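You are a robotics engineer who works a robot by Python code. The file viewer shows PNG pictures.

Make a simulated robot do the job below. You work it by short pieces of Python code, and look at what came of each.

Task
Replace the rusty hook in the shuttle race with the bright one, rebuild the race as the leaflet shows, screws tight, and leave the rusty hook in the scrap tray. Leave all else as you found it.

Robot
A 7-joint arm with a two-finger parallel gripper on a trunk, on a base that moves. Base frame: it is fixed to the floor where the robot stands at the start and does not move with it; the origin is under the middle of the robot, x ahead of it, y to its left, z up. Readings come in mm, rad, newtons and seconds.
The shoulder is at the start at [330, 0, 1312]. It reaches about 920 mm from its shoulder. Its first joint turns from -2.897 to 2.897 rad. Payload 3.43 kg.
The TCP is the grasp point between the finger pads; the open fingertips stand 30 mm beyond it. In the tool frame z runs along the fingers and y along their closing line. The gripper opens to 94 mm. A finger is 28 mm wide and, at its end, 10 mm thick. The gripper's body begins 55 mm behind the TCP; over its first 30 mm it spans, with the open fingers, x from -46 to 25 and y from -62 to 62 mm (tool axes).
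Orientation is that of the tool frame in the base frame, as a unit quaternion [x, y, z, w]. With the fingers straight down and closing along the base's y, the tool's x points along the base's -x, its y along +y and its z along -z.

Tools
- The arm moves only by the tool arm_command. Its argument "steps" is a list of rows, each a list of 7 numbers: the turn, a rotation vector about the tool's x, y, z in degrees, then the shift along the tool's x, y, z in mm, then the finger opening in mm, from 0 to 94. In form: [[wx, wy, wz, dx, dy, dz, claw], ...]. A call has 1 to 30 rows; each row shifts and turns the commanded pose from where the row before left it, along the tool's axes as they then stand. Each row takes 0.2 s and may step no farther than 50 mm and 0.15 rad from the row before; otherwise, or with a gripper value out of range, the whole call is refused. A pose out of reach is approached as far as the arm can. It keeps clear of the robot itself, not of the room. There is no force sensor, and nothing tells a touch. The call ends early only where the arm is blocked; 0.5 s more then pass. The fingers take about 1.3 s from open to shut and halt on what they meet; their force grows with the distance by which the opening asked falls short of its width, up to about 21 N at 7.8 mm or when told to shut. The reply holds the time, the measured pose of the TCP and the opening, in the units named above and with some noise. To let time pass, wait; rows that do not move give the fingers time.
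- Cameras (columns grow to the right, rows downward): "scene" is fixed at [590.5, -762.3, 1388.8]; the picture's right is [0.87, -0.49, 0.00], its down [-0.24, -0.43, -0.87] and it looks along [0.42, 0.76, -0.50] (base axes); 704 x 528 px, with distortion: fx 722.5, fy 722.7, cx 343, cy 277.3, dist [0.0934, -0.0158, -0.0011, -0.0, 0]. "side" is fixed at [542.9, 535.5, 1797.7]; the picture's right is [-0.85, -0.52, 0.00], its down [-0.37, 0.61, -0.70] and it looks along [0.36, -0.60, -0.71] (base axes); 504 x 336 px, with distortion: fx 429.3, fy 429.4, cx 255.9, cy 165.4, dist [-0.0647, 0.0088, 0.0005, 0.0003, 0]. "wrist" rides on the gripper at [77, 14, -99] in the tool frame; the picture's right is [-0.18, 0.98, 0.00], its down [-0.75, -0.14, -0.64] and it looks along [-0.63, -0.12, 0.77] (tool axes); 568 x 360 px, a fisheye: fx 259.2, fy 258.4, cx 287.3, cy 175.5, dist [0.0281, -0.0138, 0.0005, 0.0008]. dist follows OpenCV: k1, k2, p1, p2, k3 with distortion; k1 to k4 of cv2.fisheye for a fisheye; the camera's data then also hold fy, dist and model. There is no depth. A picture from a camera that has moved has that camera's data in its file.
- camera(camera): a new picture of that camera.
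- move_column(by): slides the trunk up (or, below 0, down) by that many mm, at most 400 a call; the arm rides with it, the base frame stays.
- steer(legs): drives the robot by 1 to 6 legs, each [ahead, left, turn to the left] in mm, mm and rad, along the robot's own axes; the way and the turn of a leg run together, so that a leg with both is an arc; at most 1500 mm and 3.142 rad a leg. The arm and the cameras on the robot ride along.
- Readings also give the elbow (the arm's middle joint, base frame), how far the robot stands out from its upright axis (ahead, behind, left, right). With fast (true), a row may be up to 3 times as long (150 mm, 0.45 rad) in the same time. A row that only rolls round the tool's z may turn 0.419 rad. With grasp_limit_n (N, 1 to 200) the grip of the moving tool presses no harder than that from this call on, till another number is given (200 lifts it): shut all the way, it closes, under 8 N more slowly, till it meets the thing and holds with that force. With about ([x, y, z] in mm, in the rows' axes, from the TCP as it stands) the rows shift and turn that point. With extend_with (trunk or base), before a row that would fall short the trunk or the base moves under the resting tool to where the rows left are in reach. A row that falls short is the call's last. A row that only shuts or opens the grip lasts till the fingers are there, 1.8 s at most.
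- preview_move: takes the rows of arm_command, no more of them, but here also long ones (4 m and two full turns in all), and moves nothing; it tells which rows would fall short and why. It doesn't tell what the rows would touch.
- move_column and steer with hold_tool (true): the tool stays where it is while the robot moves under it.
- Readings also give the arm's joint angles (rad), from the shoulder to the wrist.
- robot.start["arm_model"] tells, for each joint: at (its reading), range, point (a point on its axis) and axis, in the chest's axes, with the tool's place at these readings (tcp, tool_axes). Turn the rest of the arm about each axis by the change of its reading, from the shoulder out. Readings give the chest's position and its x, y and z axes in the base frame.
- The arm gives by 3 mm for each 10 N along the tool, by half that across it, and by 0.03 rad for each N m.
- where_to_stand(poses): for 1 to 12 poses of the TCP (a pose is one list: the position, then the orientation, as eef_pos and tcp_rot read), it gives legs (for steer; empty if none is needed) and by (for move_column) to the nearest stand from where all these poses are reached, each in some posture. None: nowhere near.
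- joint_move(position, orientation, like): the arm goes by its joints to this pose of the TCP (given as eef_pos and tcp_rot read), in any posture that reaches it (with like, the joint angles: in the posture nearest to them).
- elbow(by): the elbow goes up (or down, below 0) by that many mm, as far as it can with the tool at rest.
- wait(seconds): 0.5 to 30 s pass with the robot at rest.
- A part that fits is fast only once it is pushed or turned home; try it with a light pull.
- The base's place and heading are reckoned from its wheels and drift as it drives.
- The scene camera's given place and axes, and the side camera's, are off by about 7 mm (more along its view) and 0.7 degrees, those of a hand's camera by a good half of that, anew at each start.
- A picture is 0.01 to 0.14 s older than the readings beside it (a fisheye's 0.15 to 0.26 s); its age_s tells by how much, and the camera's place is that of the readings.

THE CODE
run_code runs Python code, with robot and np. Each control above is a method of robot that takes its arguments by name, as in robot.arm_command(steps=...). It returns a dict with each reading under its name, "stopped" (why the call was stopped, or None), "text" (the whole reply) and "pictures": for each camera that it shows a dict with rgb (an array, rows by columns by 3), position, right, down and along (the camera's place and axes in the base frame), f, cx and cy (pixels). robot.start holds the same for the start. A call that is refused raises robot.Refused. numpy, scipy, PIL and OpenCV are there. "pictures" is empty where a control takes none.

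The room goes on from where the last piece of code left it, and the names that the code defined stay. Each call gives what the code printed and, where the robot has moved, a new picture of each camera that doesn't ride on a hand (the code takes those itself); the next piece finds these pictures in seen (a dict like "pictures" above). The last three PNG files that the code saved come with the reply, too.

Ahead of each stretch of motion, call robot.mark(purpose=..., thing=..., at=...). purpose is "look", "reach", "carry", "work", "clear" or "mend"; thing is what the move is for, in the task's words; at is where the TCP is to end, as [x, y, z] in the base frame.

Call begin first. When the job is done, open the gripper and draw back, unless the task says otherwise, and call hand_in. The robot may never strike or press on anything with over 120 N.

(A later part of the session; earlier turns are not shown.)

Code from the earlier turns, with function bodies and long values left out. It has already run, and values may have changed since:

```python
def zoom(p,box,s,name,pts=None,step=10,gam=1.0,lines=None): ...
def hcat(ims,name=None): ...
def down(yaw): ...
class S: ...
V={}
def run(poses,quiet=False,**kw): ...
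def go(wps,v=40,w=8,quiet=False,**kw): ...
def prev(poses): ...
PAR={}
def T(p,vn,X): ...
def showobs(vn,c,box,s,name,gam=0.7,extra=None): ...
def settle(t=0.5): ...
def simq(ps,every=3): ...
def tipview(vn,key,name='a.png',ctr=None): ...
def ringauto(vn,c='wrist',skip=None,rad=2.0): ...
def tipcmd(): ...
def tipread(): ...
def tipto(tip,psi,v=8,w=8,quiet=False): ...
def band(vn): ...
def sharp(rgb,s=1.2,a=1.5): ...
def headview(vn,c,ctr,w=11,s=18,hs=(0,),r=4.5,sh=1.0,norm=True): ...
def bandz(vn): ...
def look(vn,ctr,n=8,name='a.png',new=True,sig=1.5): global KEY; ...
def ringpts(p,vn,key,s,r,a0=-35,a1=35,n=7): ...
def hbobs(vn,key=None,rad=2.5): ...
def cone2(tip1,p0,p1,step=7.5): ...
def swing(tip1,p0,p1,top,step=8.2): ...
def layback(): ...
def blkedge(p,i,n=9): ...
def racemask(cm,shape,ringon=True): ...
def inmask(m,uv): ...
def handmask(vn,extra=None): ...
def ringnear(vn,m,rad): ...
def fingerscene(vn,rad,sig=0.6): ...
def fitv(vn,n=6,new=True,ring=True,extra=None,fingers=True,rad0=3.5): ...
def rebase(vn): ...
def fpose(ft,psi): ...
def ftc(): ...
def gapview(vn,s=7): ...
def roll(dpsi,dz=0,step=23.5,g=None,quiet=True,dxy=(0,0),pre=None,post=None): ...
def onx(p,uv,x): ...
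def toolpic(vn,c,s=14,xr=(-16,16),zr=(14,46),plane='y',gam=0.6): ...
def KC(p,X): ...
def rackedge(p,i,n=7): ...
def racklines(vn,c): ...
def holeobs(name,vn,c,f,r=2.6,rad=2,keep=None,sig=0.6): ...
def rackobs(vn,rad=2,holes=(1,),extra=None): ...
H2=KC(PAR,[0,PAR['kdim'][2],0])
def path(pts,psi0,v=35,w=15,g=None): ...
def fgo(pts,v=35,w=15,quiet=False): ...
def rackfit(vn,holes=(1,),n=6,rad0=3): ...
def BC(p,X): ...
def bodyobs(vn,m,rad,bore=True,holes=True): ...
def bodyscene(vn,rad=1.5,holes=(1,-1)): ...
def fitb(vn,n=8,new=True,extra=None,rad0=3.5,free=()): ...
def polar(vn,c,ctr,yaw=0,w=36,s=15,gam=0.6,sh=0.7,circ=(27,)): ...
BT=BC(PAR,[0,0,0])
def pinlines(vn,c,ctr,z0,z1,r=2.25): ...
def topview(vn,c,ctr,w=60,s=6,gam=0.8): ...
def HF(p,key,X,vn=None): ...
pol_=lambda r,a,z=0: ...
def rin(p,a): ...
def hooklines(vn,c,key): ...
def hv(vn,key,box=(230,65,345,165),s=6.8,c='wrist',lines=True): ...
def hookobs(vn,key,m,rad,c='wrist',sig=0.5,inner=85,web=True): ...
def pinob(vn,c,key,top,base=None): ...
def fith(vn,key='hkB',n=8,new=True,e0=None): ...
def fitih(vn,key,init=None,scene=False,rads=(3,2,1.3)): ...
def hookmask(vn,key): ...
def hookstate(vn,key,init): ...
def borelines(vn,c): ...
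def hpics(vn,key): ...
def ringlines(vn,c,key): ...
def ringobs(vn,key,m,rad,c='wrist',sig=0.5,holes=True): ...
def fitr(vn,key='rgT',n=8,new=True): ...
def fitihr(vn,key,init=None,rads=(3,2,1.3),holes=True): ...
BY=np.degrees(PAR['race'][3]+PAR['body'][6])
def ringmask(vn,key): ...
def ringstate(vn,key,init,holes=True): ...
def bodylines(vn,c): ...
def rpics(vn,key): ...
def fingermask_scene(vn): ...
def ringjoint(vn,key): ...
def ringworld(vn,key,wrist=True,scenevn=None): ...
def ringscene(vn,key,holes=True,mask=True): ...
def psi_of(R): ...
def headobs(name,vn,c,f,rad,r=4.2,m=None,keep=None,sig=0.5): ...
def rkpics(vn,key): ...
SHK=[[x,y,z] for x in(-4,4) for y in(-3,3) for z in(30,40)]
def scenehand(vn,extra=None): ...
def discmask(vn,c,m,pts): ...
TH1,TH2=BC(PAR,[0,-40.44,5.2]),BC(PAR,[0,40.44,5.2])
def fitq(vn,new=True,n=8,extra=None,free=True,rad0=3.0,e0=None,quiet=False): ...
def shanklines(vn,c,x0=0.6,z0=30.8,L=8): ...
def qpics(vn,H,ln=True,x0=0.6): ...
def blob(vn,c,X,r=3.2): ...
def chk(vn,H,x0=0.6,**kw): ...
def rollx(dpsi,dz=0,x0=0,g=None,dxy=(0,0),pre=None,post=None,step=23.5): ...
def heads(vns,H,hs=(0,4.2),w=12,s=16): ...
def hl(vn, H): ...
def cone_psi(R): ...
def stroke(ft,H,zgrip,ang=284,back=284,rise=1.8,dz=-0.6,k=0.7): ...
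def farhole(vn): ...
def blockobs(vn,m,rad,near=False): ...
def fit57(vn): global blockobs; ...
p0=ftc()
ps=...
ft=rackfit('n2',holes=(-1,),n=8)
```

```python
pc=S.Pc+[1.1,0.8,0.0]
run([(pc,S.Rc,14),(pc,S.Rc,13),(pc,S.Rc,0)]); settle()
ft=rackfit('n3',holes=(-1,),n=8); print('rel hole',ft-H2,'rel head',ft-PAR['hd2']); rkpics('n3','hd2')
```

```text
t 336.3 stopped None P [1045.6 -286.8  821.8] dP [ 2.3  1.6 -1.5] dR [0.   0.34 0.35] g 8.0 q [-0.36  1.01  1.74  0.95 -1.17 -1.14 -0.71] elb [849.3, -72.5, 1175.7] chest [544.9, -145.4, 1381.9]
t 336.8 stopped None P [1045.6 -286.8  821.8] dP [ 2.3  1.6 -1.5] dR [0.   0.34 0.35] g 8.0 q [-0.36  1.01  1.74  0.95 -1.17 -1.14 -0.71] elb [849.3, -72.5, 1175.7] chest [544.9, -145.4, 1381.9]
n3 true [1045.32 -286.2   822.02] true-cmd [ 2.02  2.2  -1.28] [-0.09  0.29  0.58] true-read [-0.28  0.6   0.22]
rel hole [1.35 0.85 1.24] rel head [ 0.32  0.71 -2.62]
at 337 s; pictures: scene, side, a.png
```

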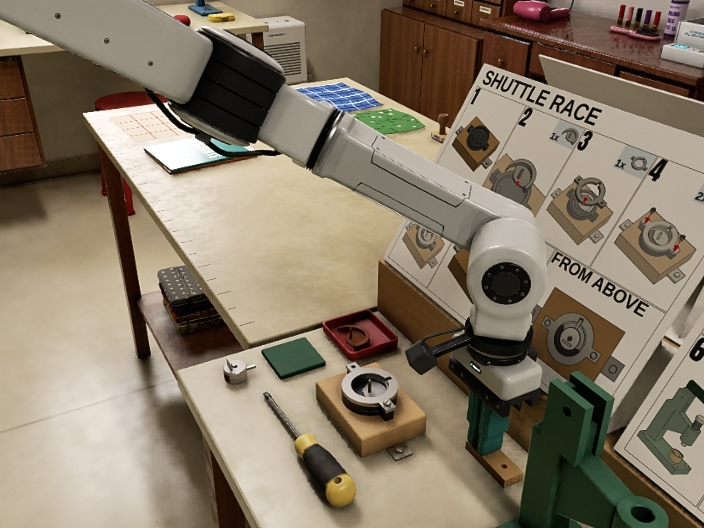

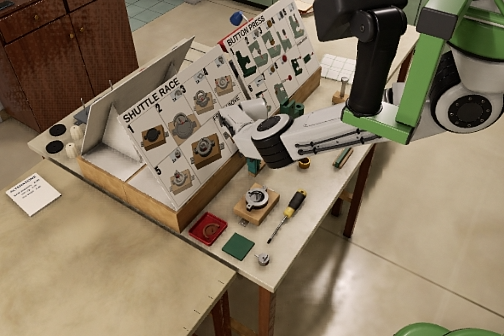

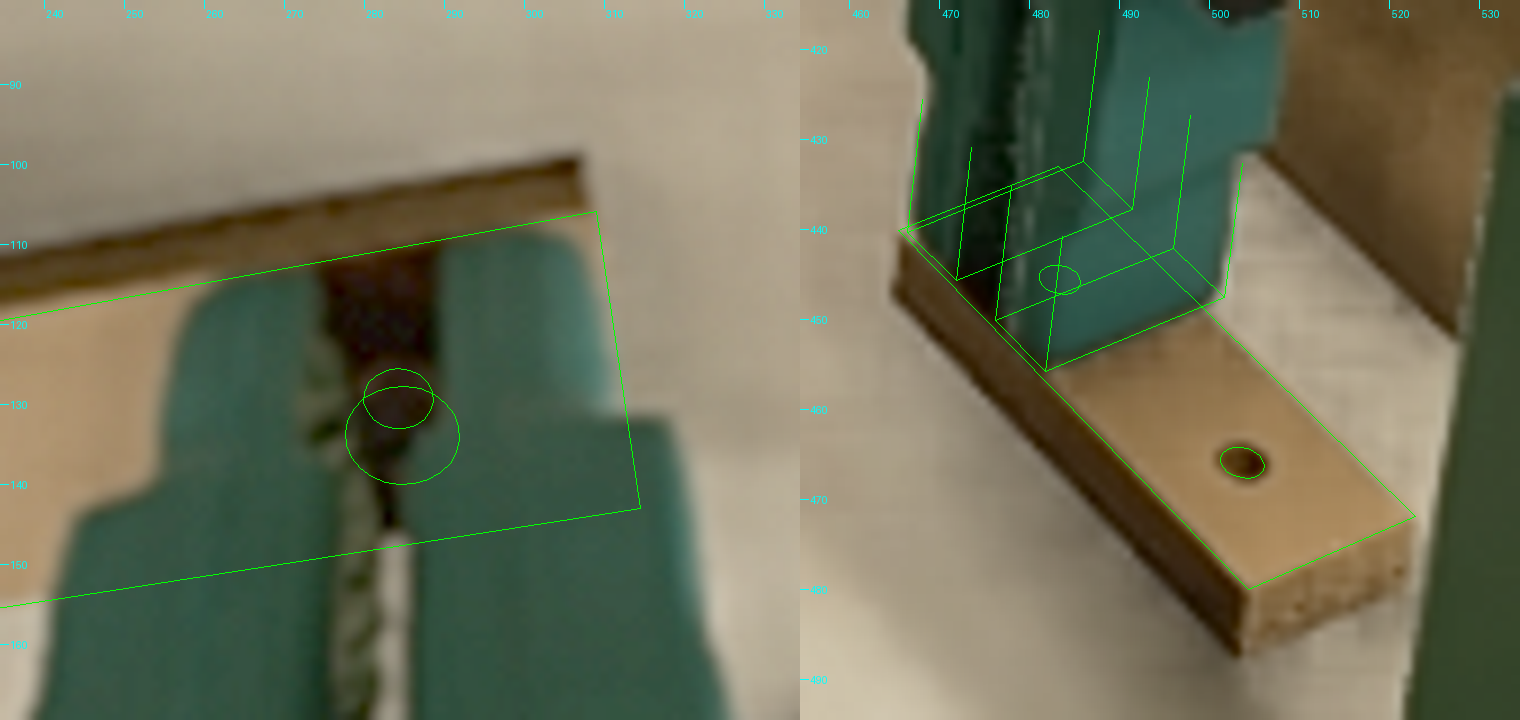

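```python
robot.mark(purpose="carry",thing="second screw",at=[963.6,-128.8,862.5])
p0=ftc(); tg=TH2-down(137)@[0.5,0,0]-np.array([0.8,0.3,-1.7])
fgo([(p0+[-0.6,-0.5,11],-1.5,0,4),(p0+[-4,4,30],-1.5,0,15),([996,-222,851],52,0,25),(tg+[0,0,22],137,0,25),(tg+[0,0,13.5],137,0,6)],w=15); settle()
PAR['rgW']=np.array(list(BT+[0.2,0.0,5.2])+[np.radians(.2),0,np.radians(BY+0.5)]); S.off=S.P-S.Pc+np.array([-1,0.5,0.2])
def chk(vn,H,x0=0.5,z0=31.2,**kw):
    ft=fitq(vn,extra=SHK,free=kw.pop('free',False),**kw); print('tip rel',T(PAR,vn,[x0,0,z0+8])-H); qpics(vn,H,x0=x0); return ft
ft=chk('n4',TH2)
hcat([showobs('n4','wrist',(140,0,400,200),3.5,None),showobs('n4','scene',(325,335,410,425),8,None)],'c.png')
```

```text
t 340.6 stopped None P [ 963.  -128.7  871.8] dP [ 0.59  0.08 -1.66] dR [0.   0.   0.55] g 8.0 q [-1.11  0.73  1.58  1.58 -0.73 -1.57 -2.88] elb [692.6, 61.2, 1106.0] chest [544.9, -145.2, 1382.3]
t 341.1 stopped None P [ 962.9 -129.2  871.8] dP [ 0.49 -0.42 -1.66] dR [0.   0.   0.44] g 8.0 q [-1.11  0.73  1.58  1.58 -0.73 -1.57 -2.88] elb [692.6, 61.2, 1106.0] chest [544.9, -145.3, 1382.3]
n4 ft rel thread 2 [-1.5  -0.54 13.97] +- [0.19 0.16 0.23] | true-cmd [-0.33 -0.58 -1.23] [-0.04 -0.13  0.32] true-read [-0.89 -0.15  0.43]
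   ring holes rel threads [ 0.56 -0.01] [-0.16  0.01]
tip rel [-1.11 -0.89  4.77]
at 341 s; pictures: scene, side, a.png, b.png, c.png
```

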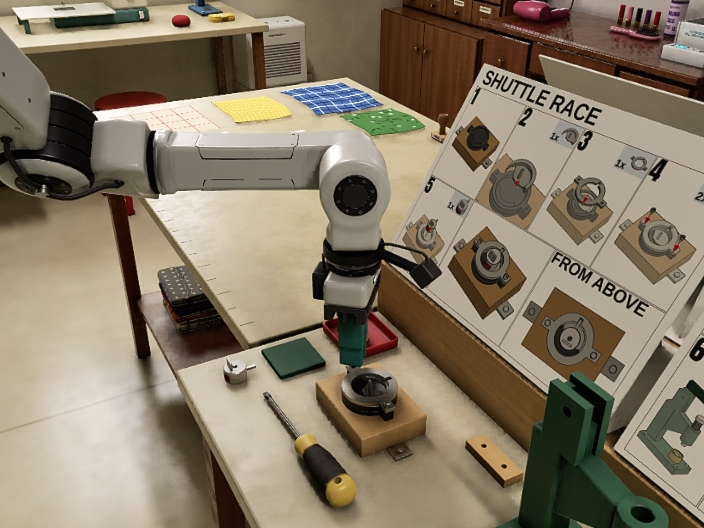

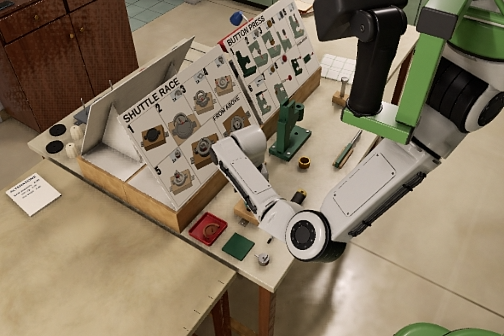

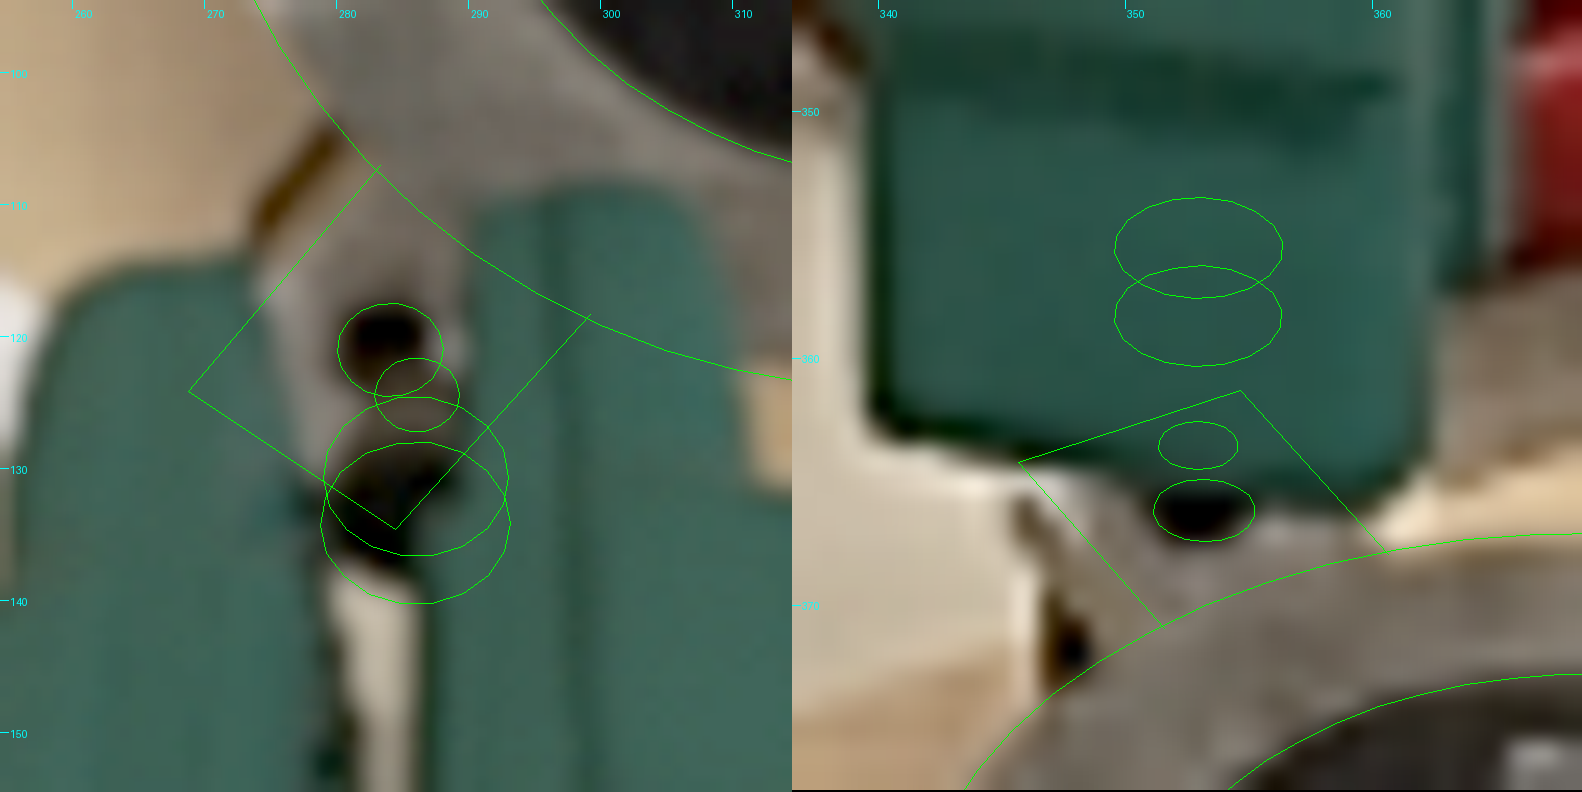

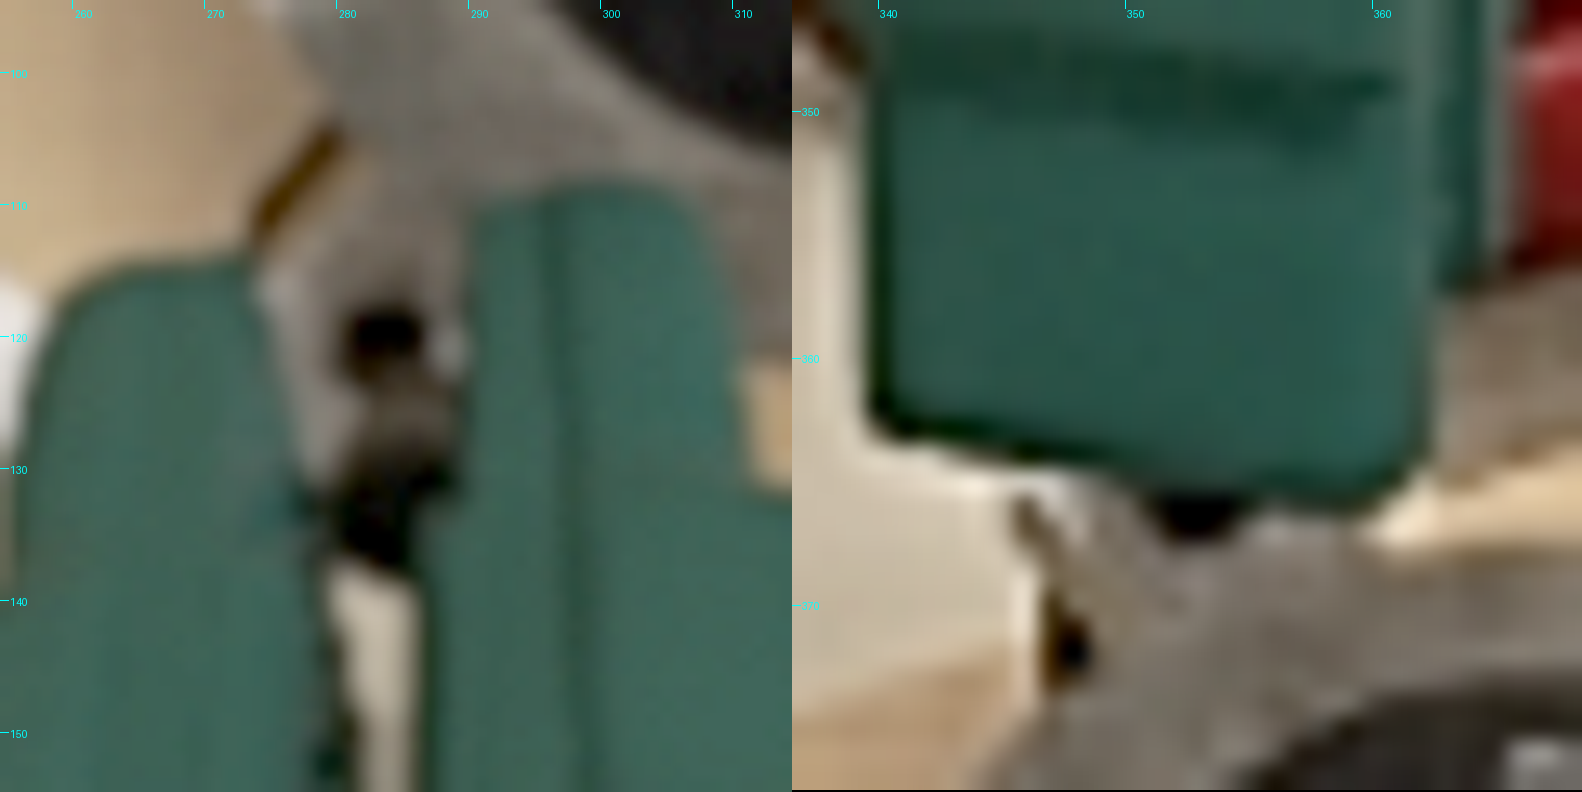

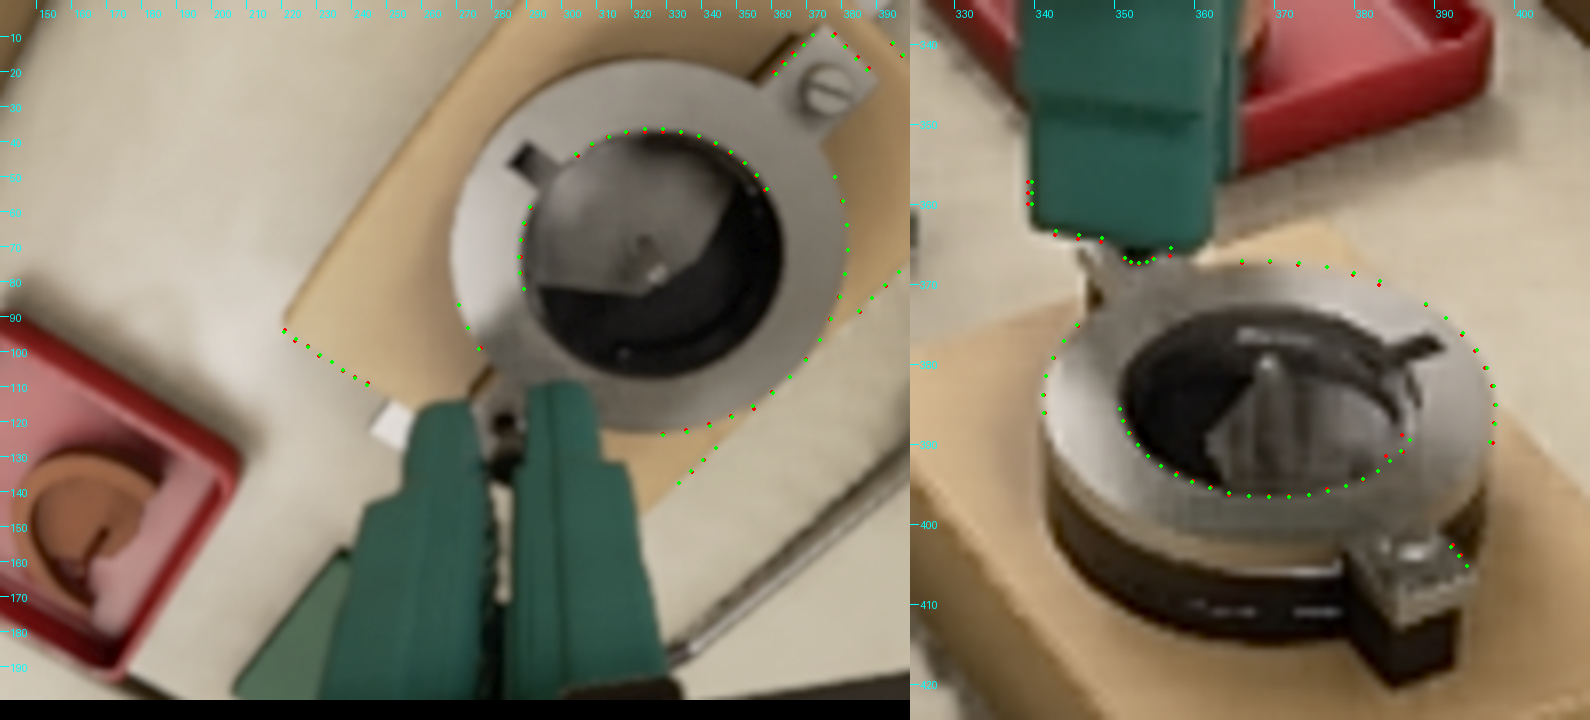

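```python
go([(S.Pc+[0.7,0.75,-3.3],None,0,1.7)]); settle()
ft=chk('n5',TH2)
```

```text
t 342.0 stopped None P [ 962.6 -129.6  870.3] dP [-0.51 -1.57  0.14] dR [0.   0.   0.44] g 8.0 q [-1.12  0.67  1.53  1.58 -0.67 -1.61 -2.83] elb [678.4, 45.8, 1094.1] chest [546.2, -144.5, 1383.4]
t 342.5 stopped None P [ 962.6 -129.7  870.2] dP [-0.51 -1.67  0.04] dR [0.   0.   0.44] g 8.0 q [-1.12  0.67  1.53  1.58 -0.67 -1.61 -2.83] elb [678.4, 45.8, 1094.1] chest [546.2, -144.5, 1383.3]
n5 ft rel thread 2 [-1.14 -0.26 11.32] +- [0.18 0.16 0.22] | true-cmd [-0.67 -1.05 -0.58] [-0.01 -0.1   0.35] true-read [-0.21  0.62 -0.62]
   ring holes rel threads [ 0.56 -0.01] [-0.17  0.01]
tip rel [-0.75 -0.6   2.12]
at 343 s; pictures: scene, side, a.png, b.png
```

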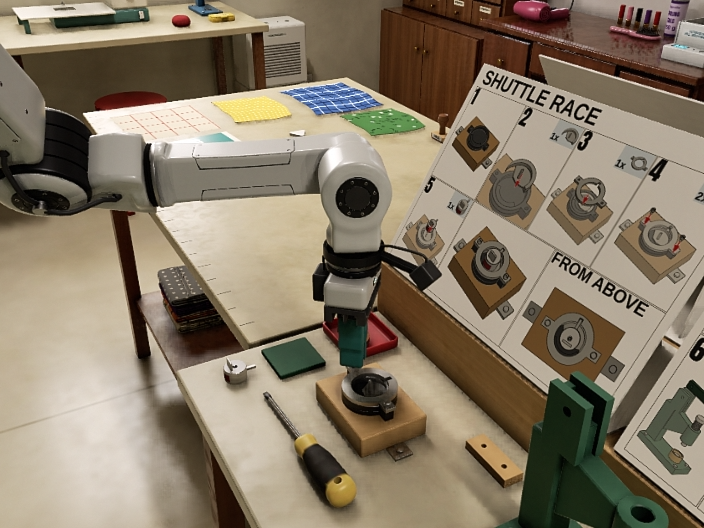

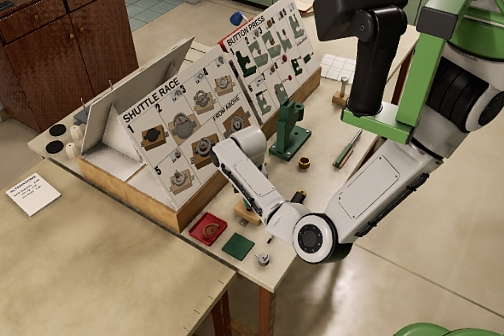

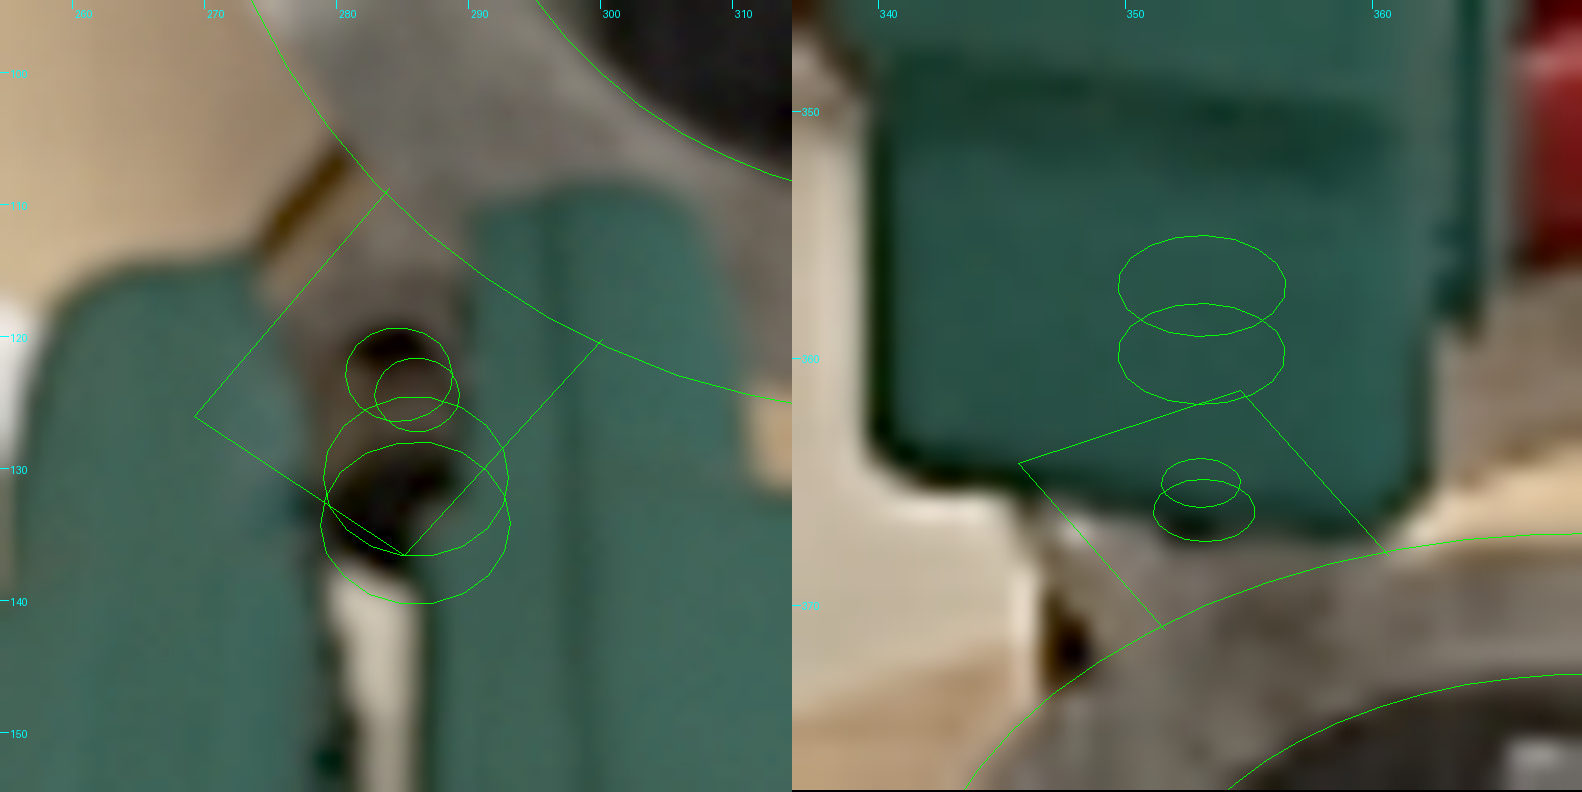

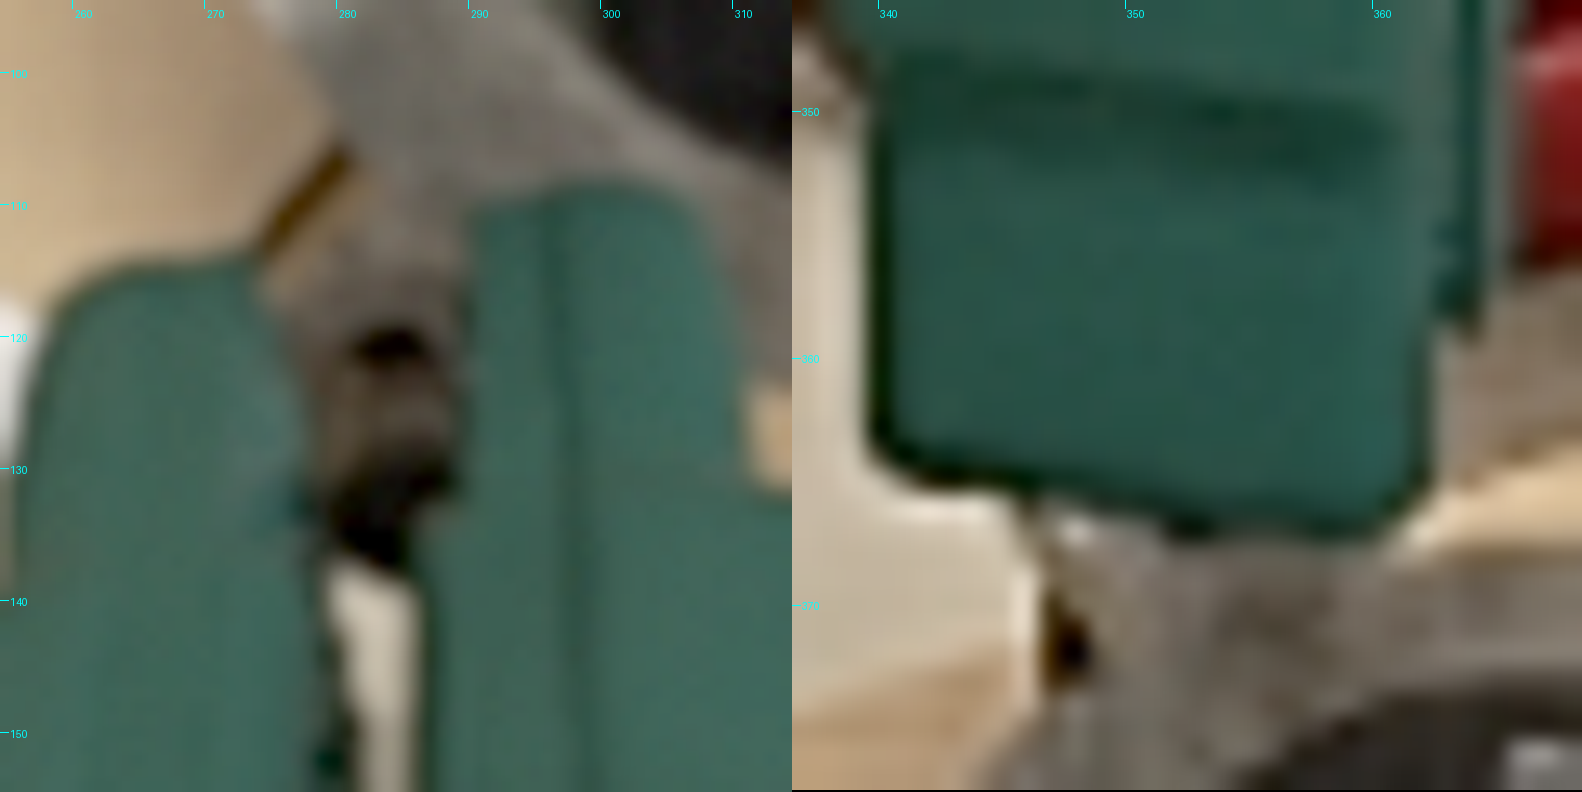

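```python
go([(S.Pc+[0.55,0.65,-1.2],None,0,1.5)]); settle()
ft=chk('n6',TH2)
```

```text
t 343.2 stopped None P [ 963.7 -127.8  867.2] dP [ 0.04 -0.42 -1.76] dR [0.   0.   0.44] g 8.0 q [-1.12  0.67  1.53  1.58 -0.66 -1.6  -2.83] elb [678.4, 45.8, 1094.1] chest [546.2, -144.5, 1383.3]
t 343.7 stopped None P [ 963.6 -128.   867.3] dP [-0.06 -0.62 -1.66] dR [0.   0.   0.44] g 8.0 q [-1.12  0.67  1.53  1.58 -0.66 -1.6  -2.83] elb [678.4, 45.8, 1094.1] chest [546.2, -144.5, 1383.3]
n6 ft rel thread 2 [-0.96 -0.2   9.96] +- [0.18 0.15 0.21] | true-cmd [-1.04 -1.64 -0.74] [ 0.   -0.06  0.31] true-read [-1.01 -1.02  0.93]
   ring holes rel threads [ 0.56 -0.01] [-0.17  0.  ]
tip rel [-0.58 -0.54  0.76]
at 344 s; pictures: scene, side, a.png, b.png
```

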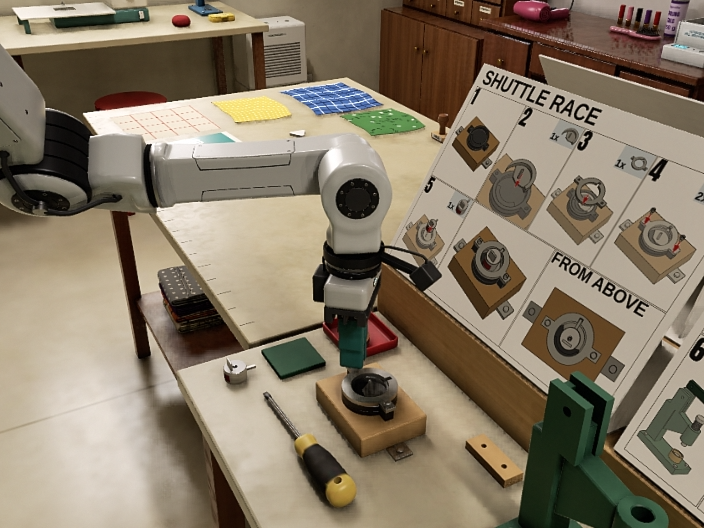

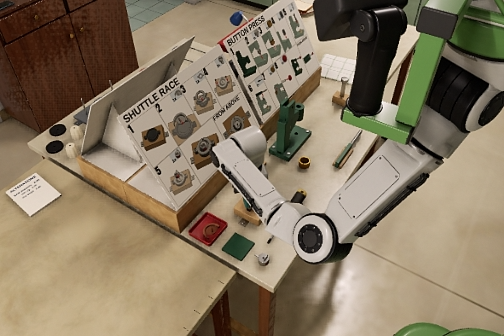

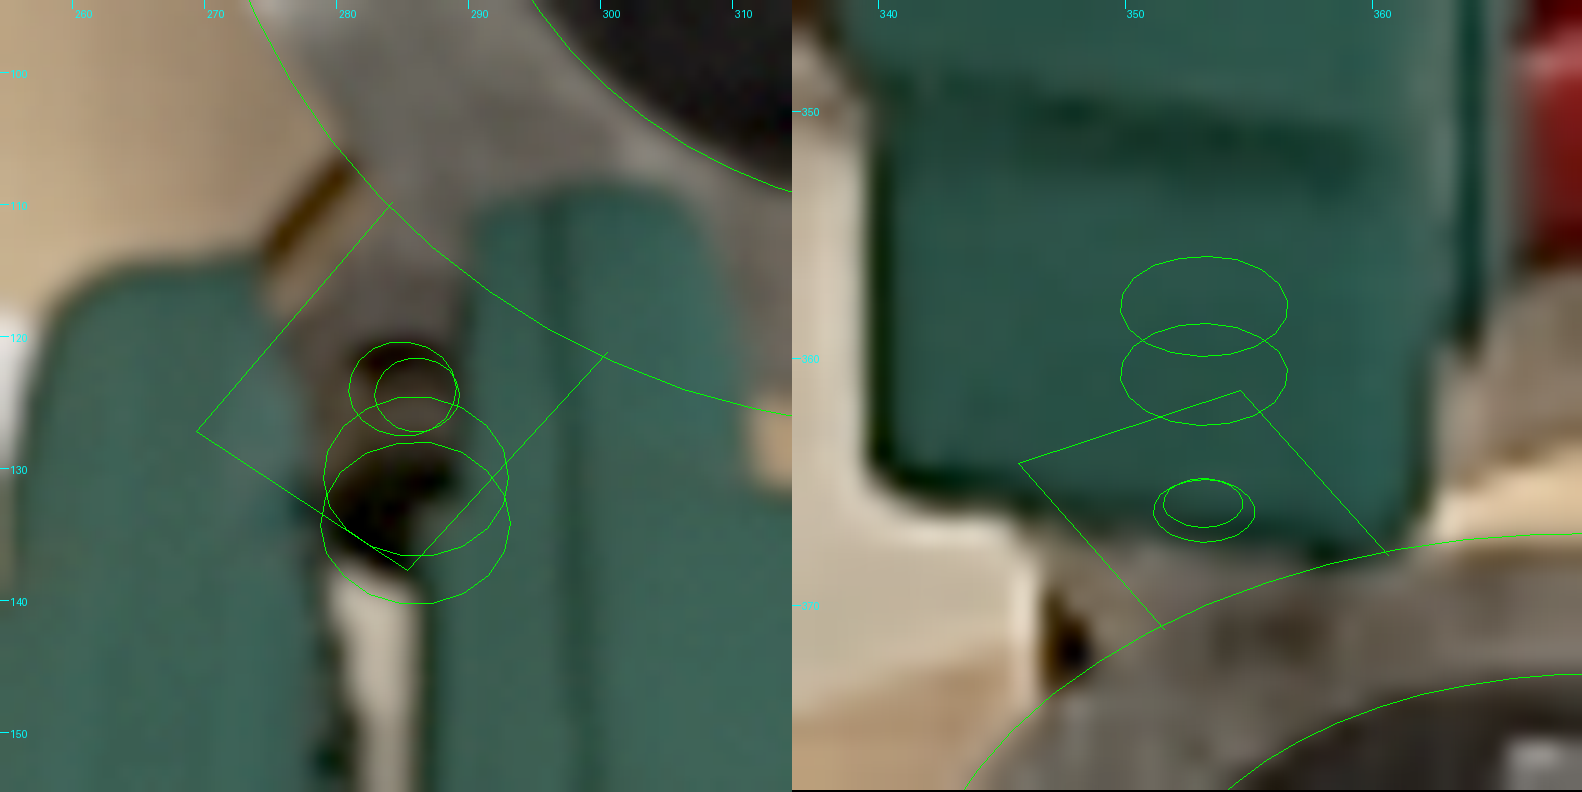

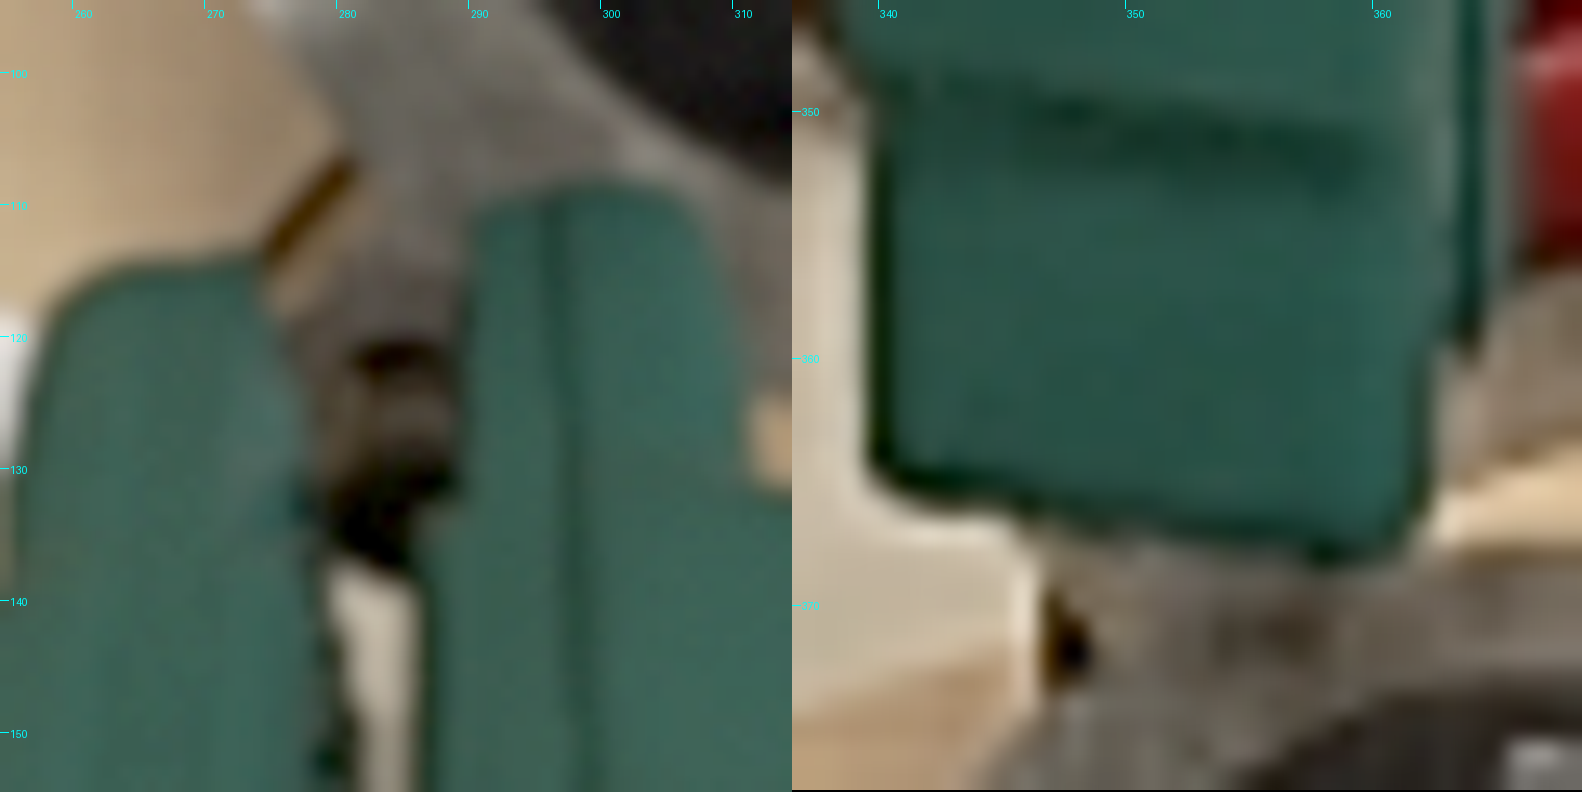

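```python
go([(S.Pc+[0.45,0.5,-0.4],None,0,1.0),(S.Pc+[0.45,0.5,-3.8],None,0,1.5)]); settle()
ft=chk('n7',TH2)
```

```text
t 345.2 stopped None P [ 964.  -128.2  863.1] dP [-0.11 -1.32 -2.06] dR [0.04 0.11 0.44] g 8.0 q [-1.11  0.66  1.52  1.57 -0.66 -1.59 -2.82] elb [681.1, 45.8, 1091.9] chest [546.1, -144.6, 1383.4]
t 345.7 stopped None P [ 964.  -128.1  863.1] dP [-0.11 -1.22 -2.06] dR [0.04 0.11 0.44] g 8.0 q [-1.11  0.66  1.52  1.57 -0.66 -1.59 -2.82] elb [681.1, 45.8, 1091.9] chest [546.1, -144.6, 1383.4]
n7 ft rel thread 2 [-0.17  0.08  6.66] +- [0.17 0.14 0.21] | true-cmd [-0.7  -1.86 -0.24] [0.14 0.04 0.28] true-read [-0.57 -0.71  1.83]
   ring holes rel threads [ 0.56 -0.01] [-0.18  0.01]
tip rel [ 0.19 -0.23 -2.54]
at 346 s; pictures: scene, side, a.png, b.png
```

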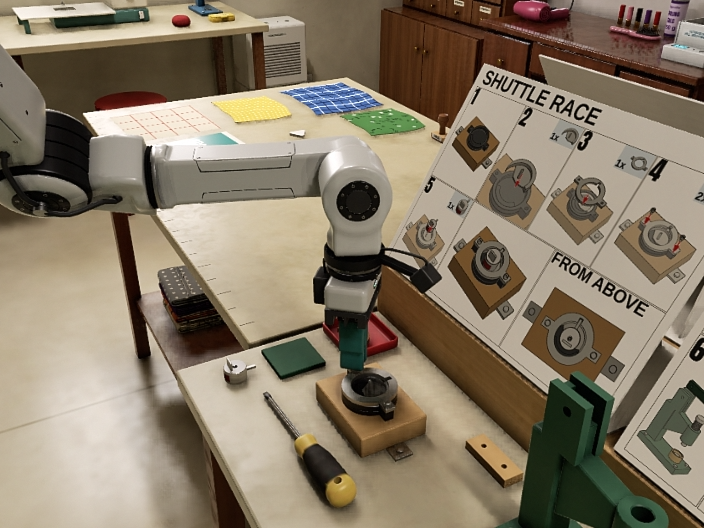

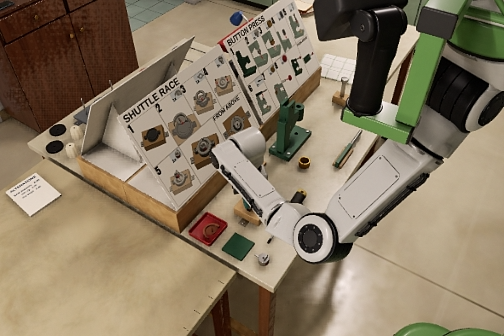

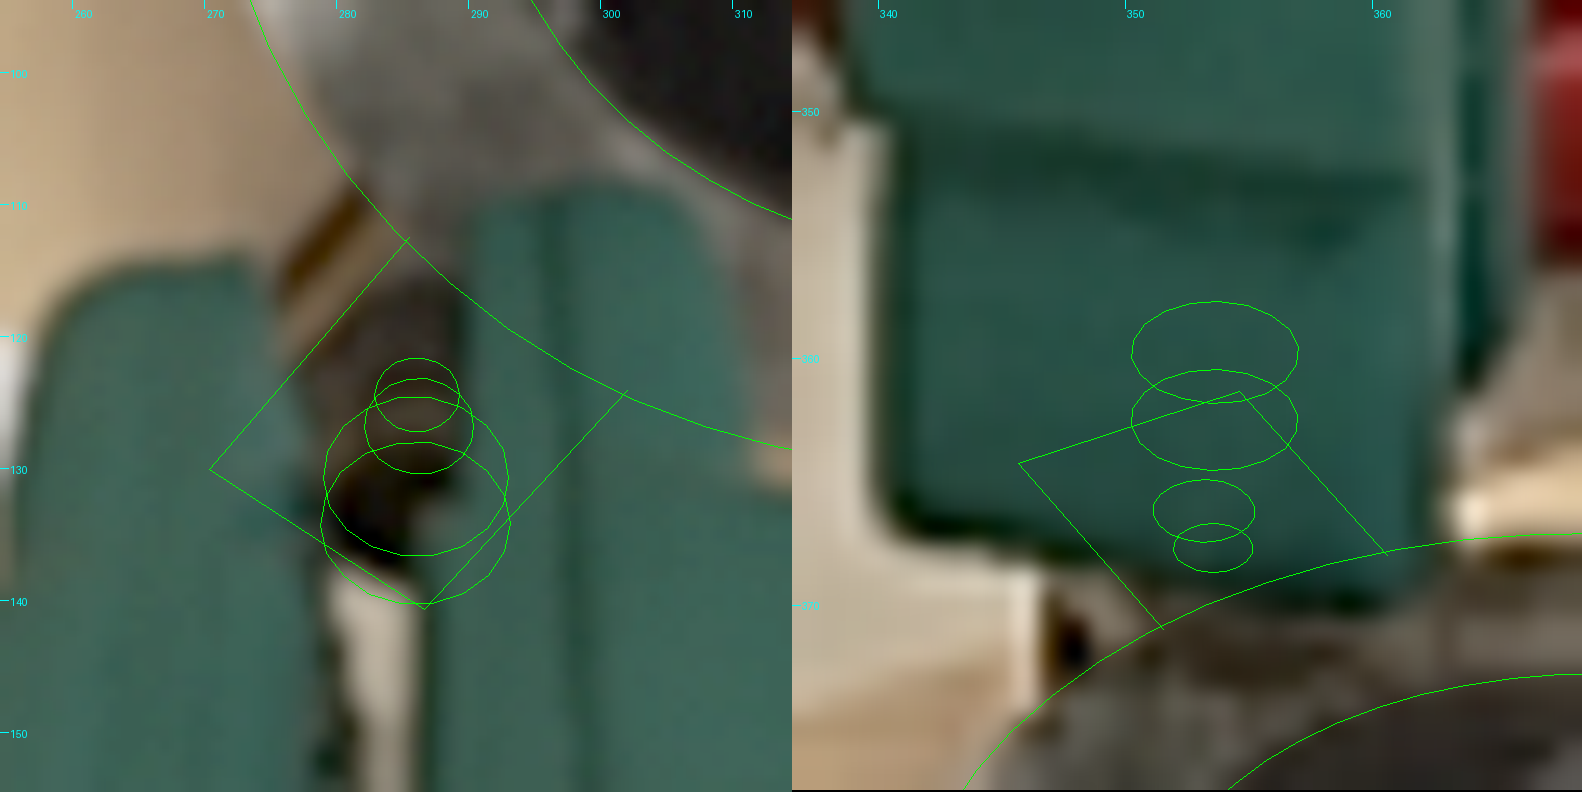

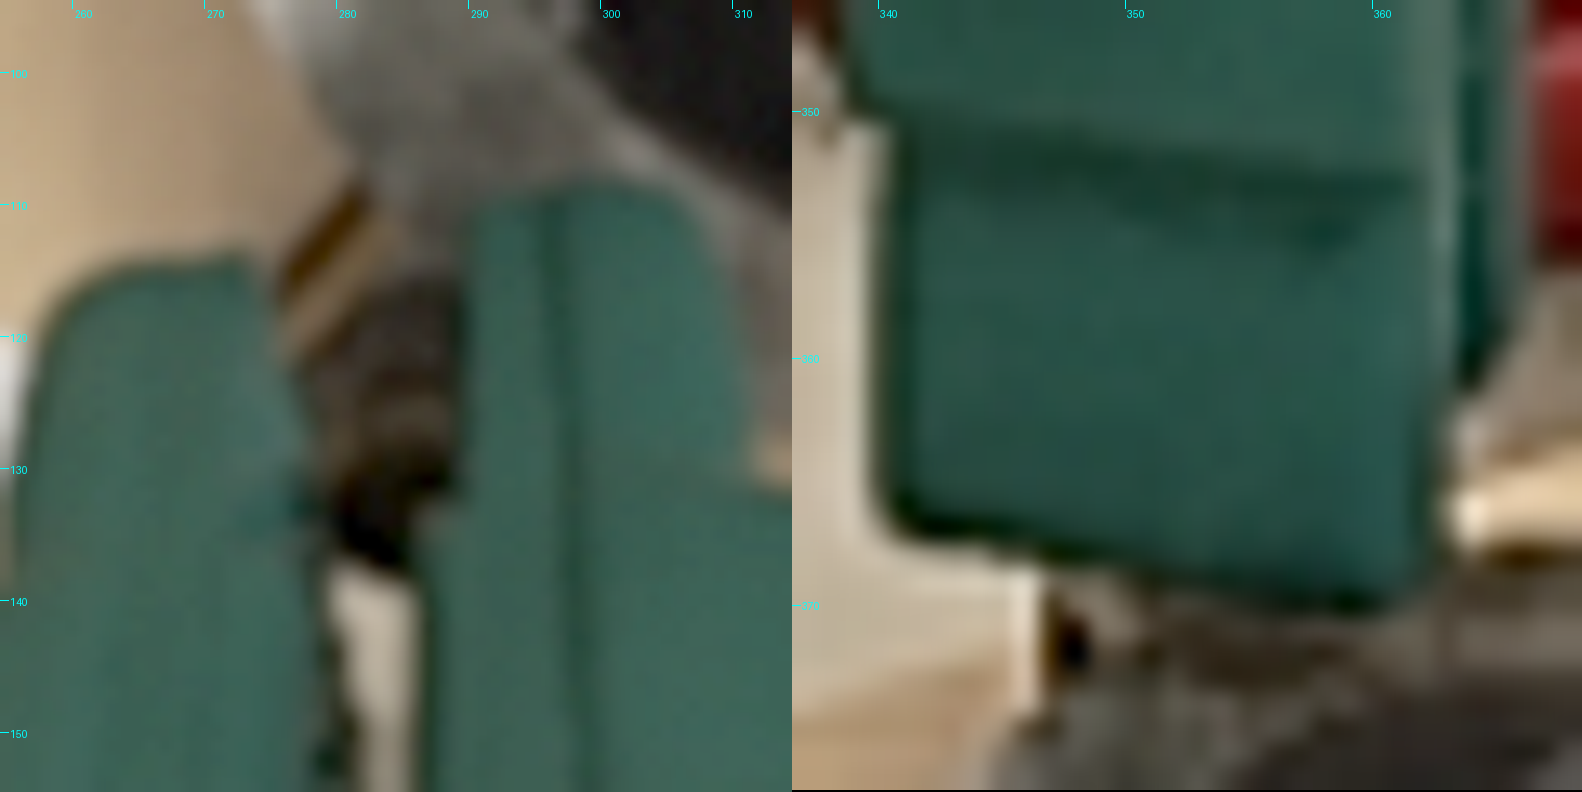

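```python
go([(S.Pc+[-0.1,0.1,-3.3],None,0,1.5)]); settle()
ft=chk('n8',TH2)
```

```text
t 346.7 stopped None P [ 963.5 -127.6  862.9] dP [-0.51 -0.82  1.04] dR [0.04 0.11 0.44] g 8.0 q [-1.11  0.66  1.52  1.56 -0.66 -1.59 -2.82] elb [680.7, 45.6, 1089.3] chest [546.0, -144.5, 1383.5]
t 347.2 stopped None P [ 963.5 -127.6  862.9] dP [-0.51 -0.82  1.04] dR [0.04 0.11 0.44] g 8.0 q [-1.11  0.66  1.53  1.56 -0.66 -1.59 -2.82] elb [681.1, 41.5, 1088.9] chest [546.0, -144.5, 1383.4]
n8 ft rel thread 2 [-0.38 -0.13  5.19] +- [0.17 0.14 0.2 ] | true-cmd [-0.81 -2.18  1.59] [ 0.16 -0.08  0.27] true-read [-0.35 -1.44  0.55]
   ring holes rel threads [ 0.56 -0.  ] [-0.19  0.01]
tip rel [ 0.   -0.45 -4.01]
at 347 s; pictures: scene, side, a.png, b.png
```

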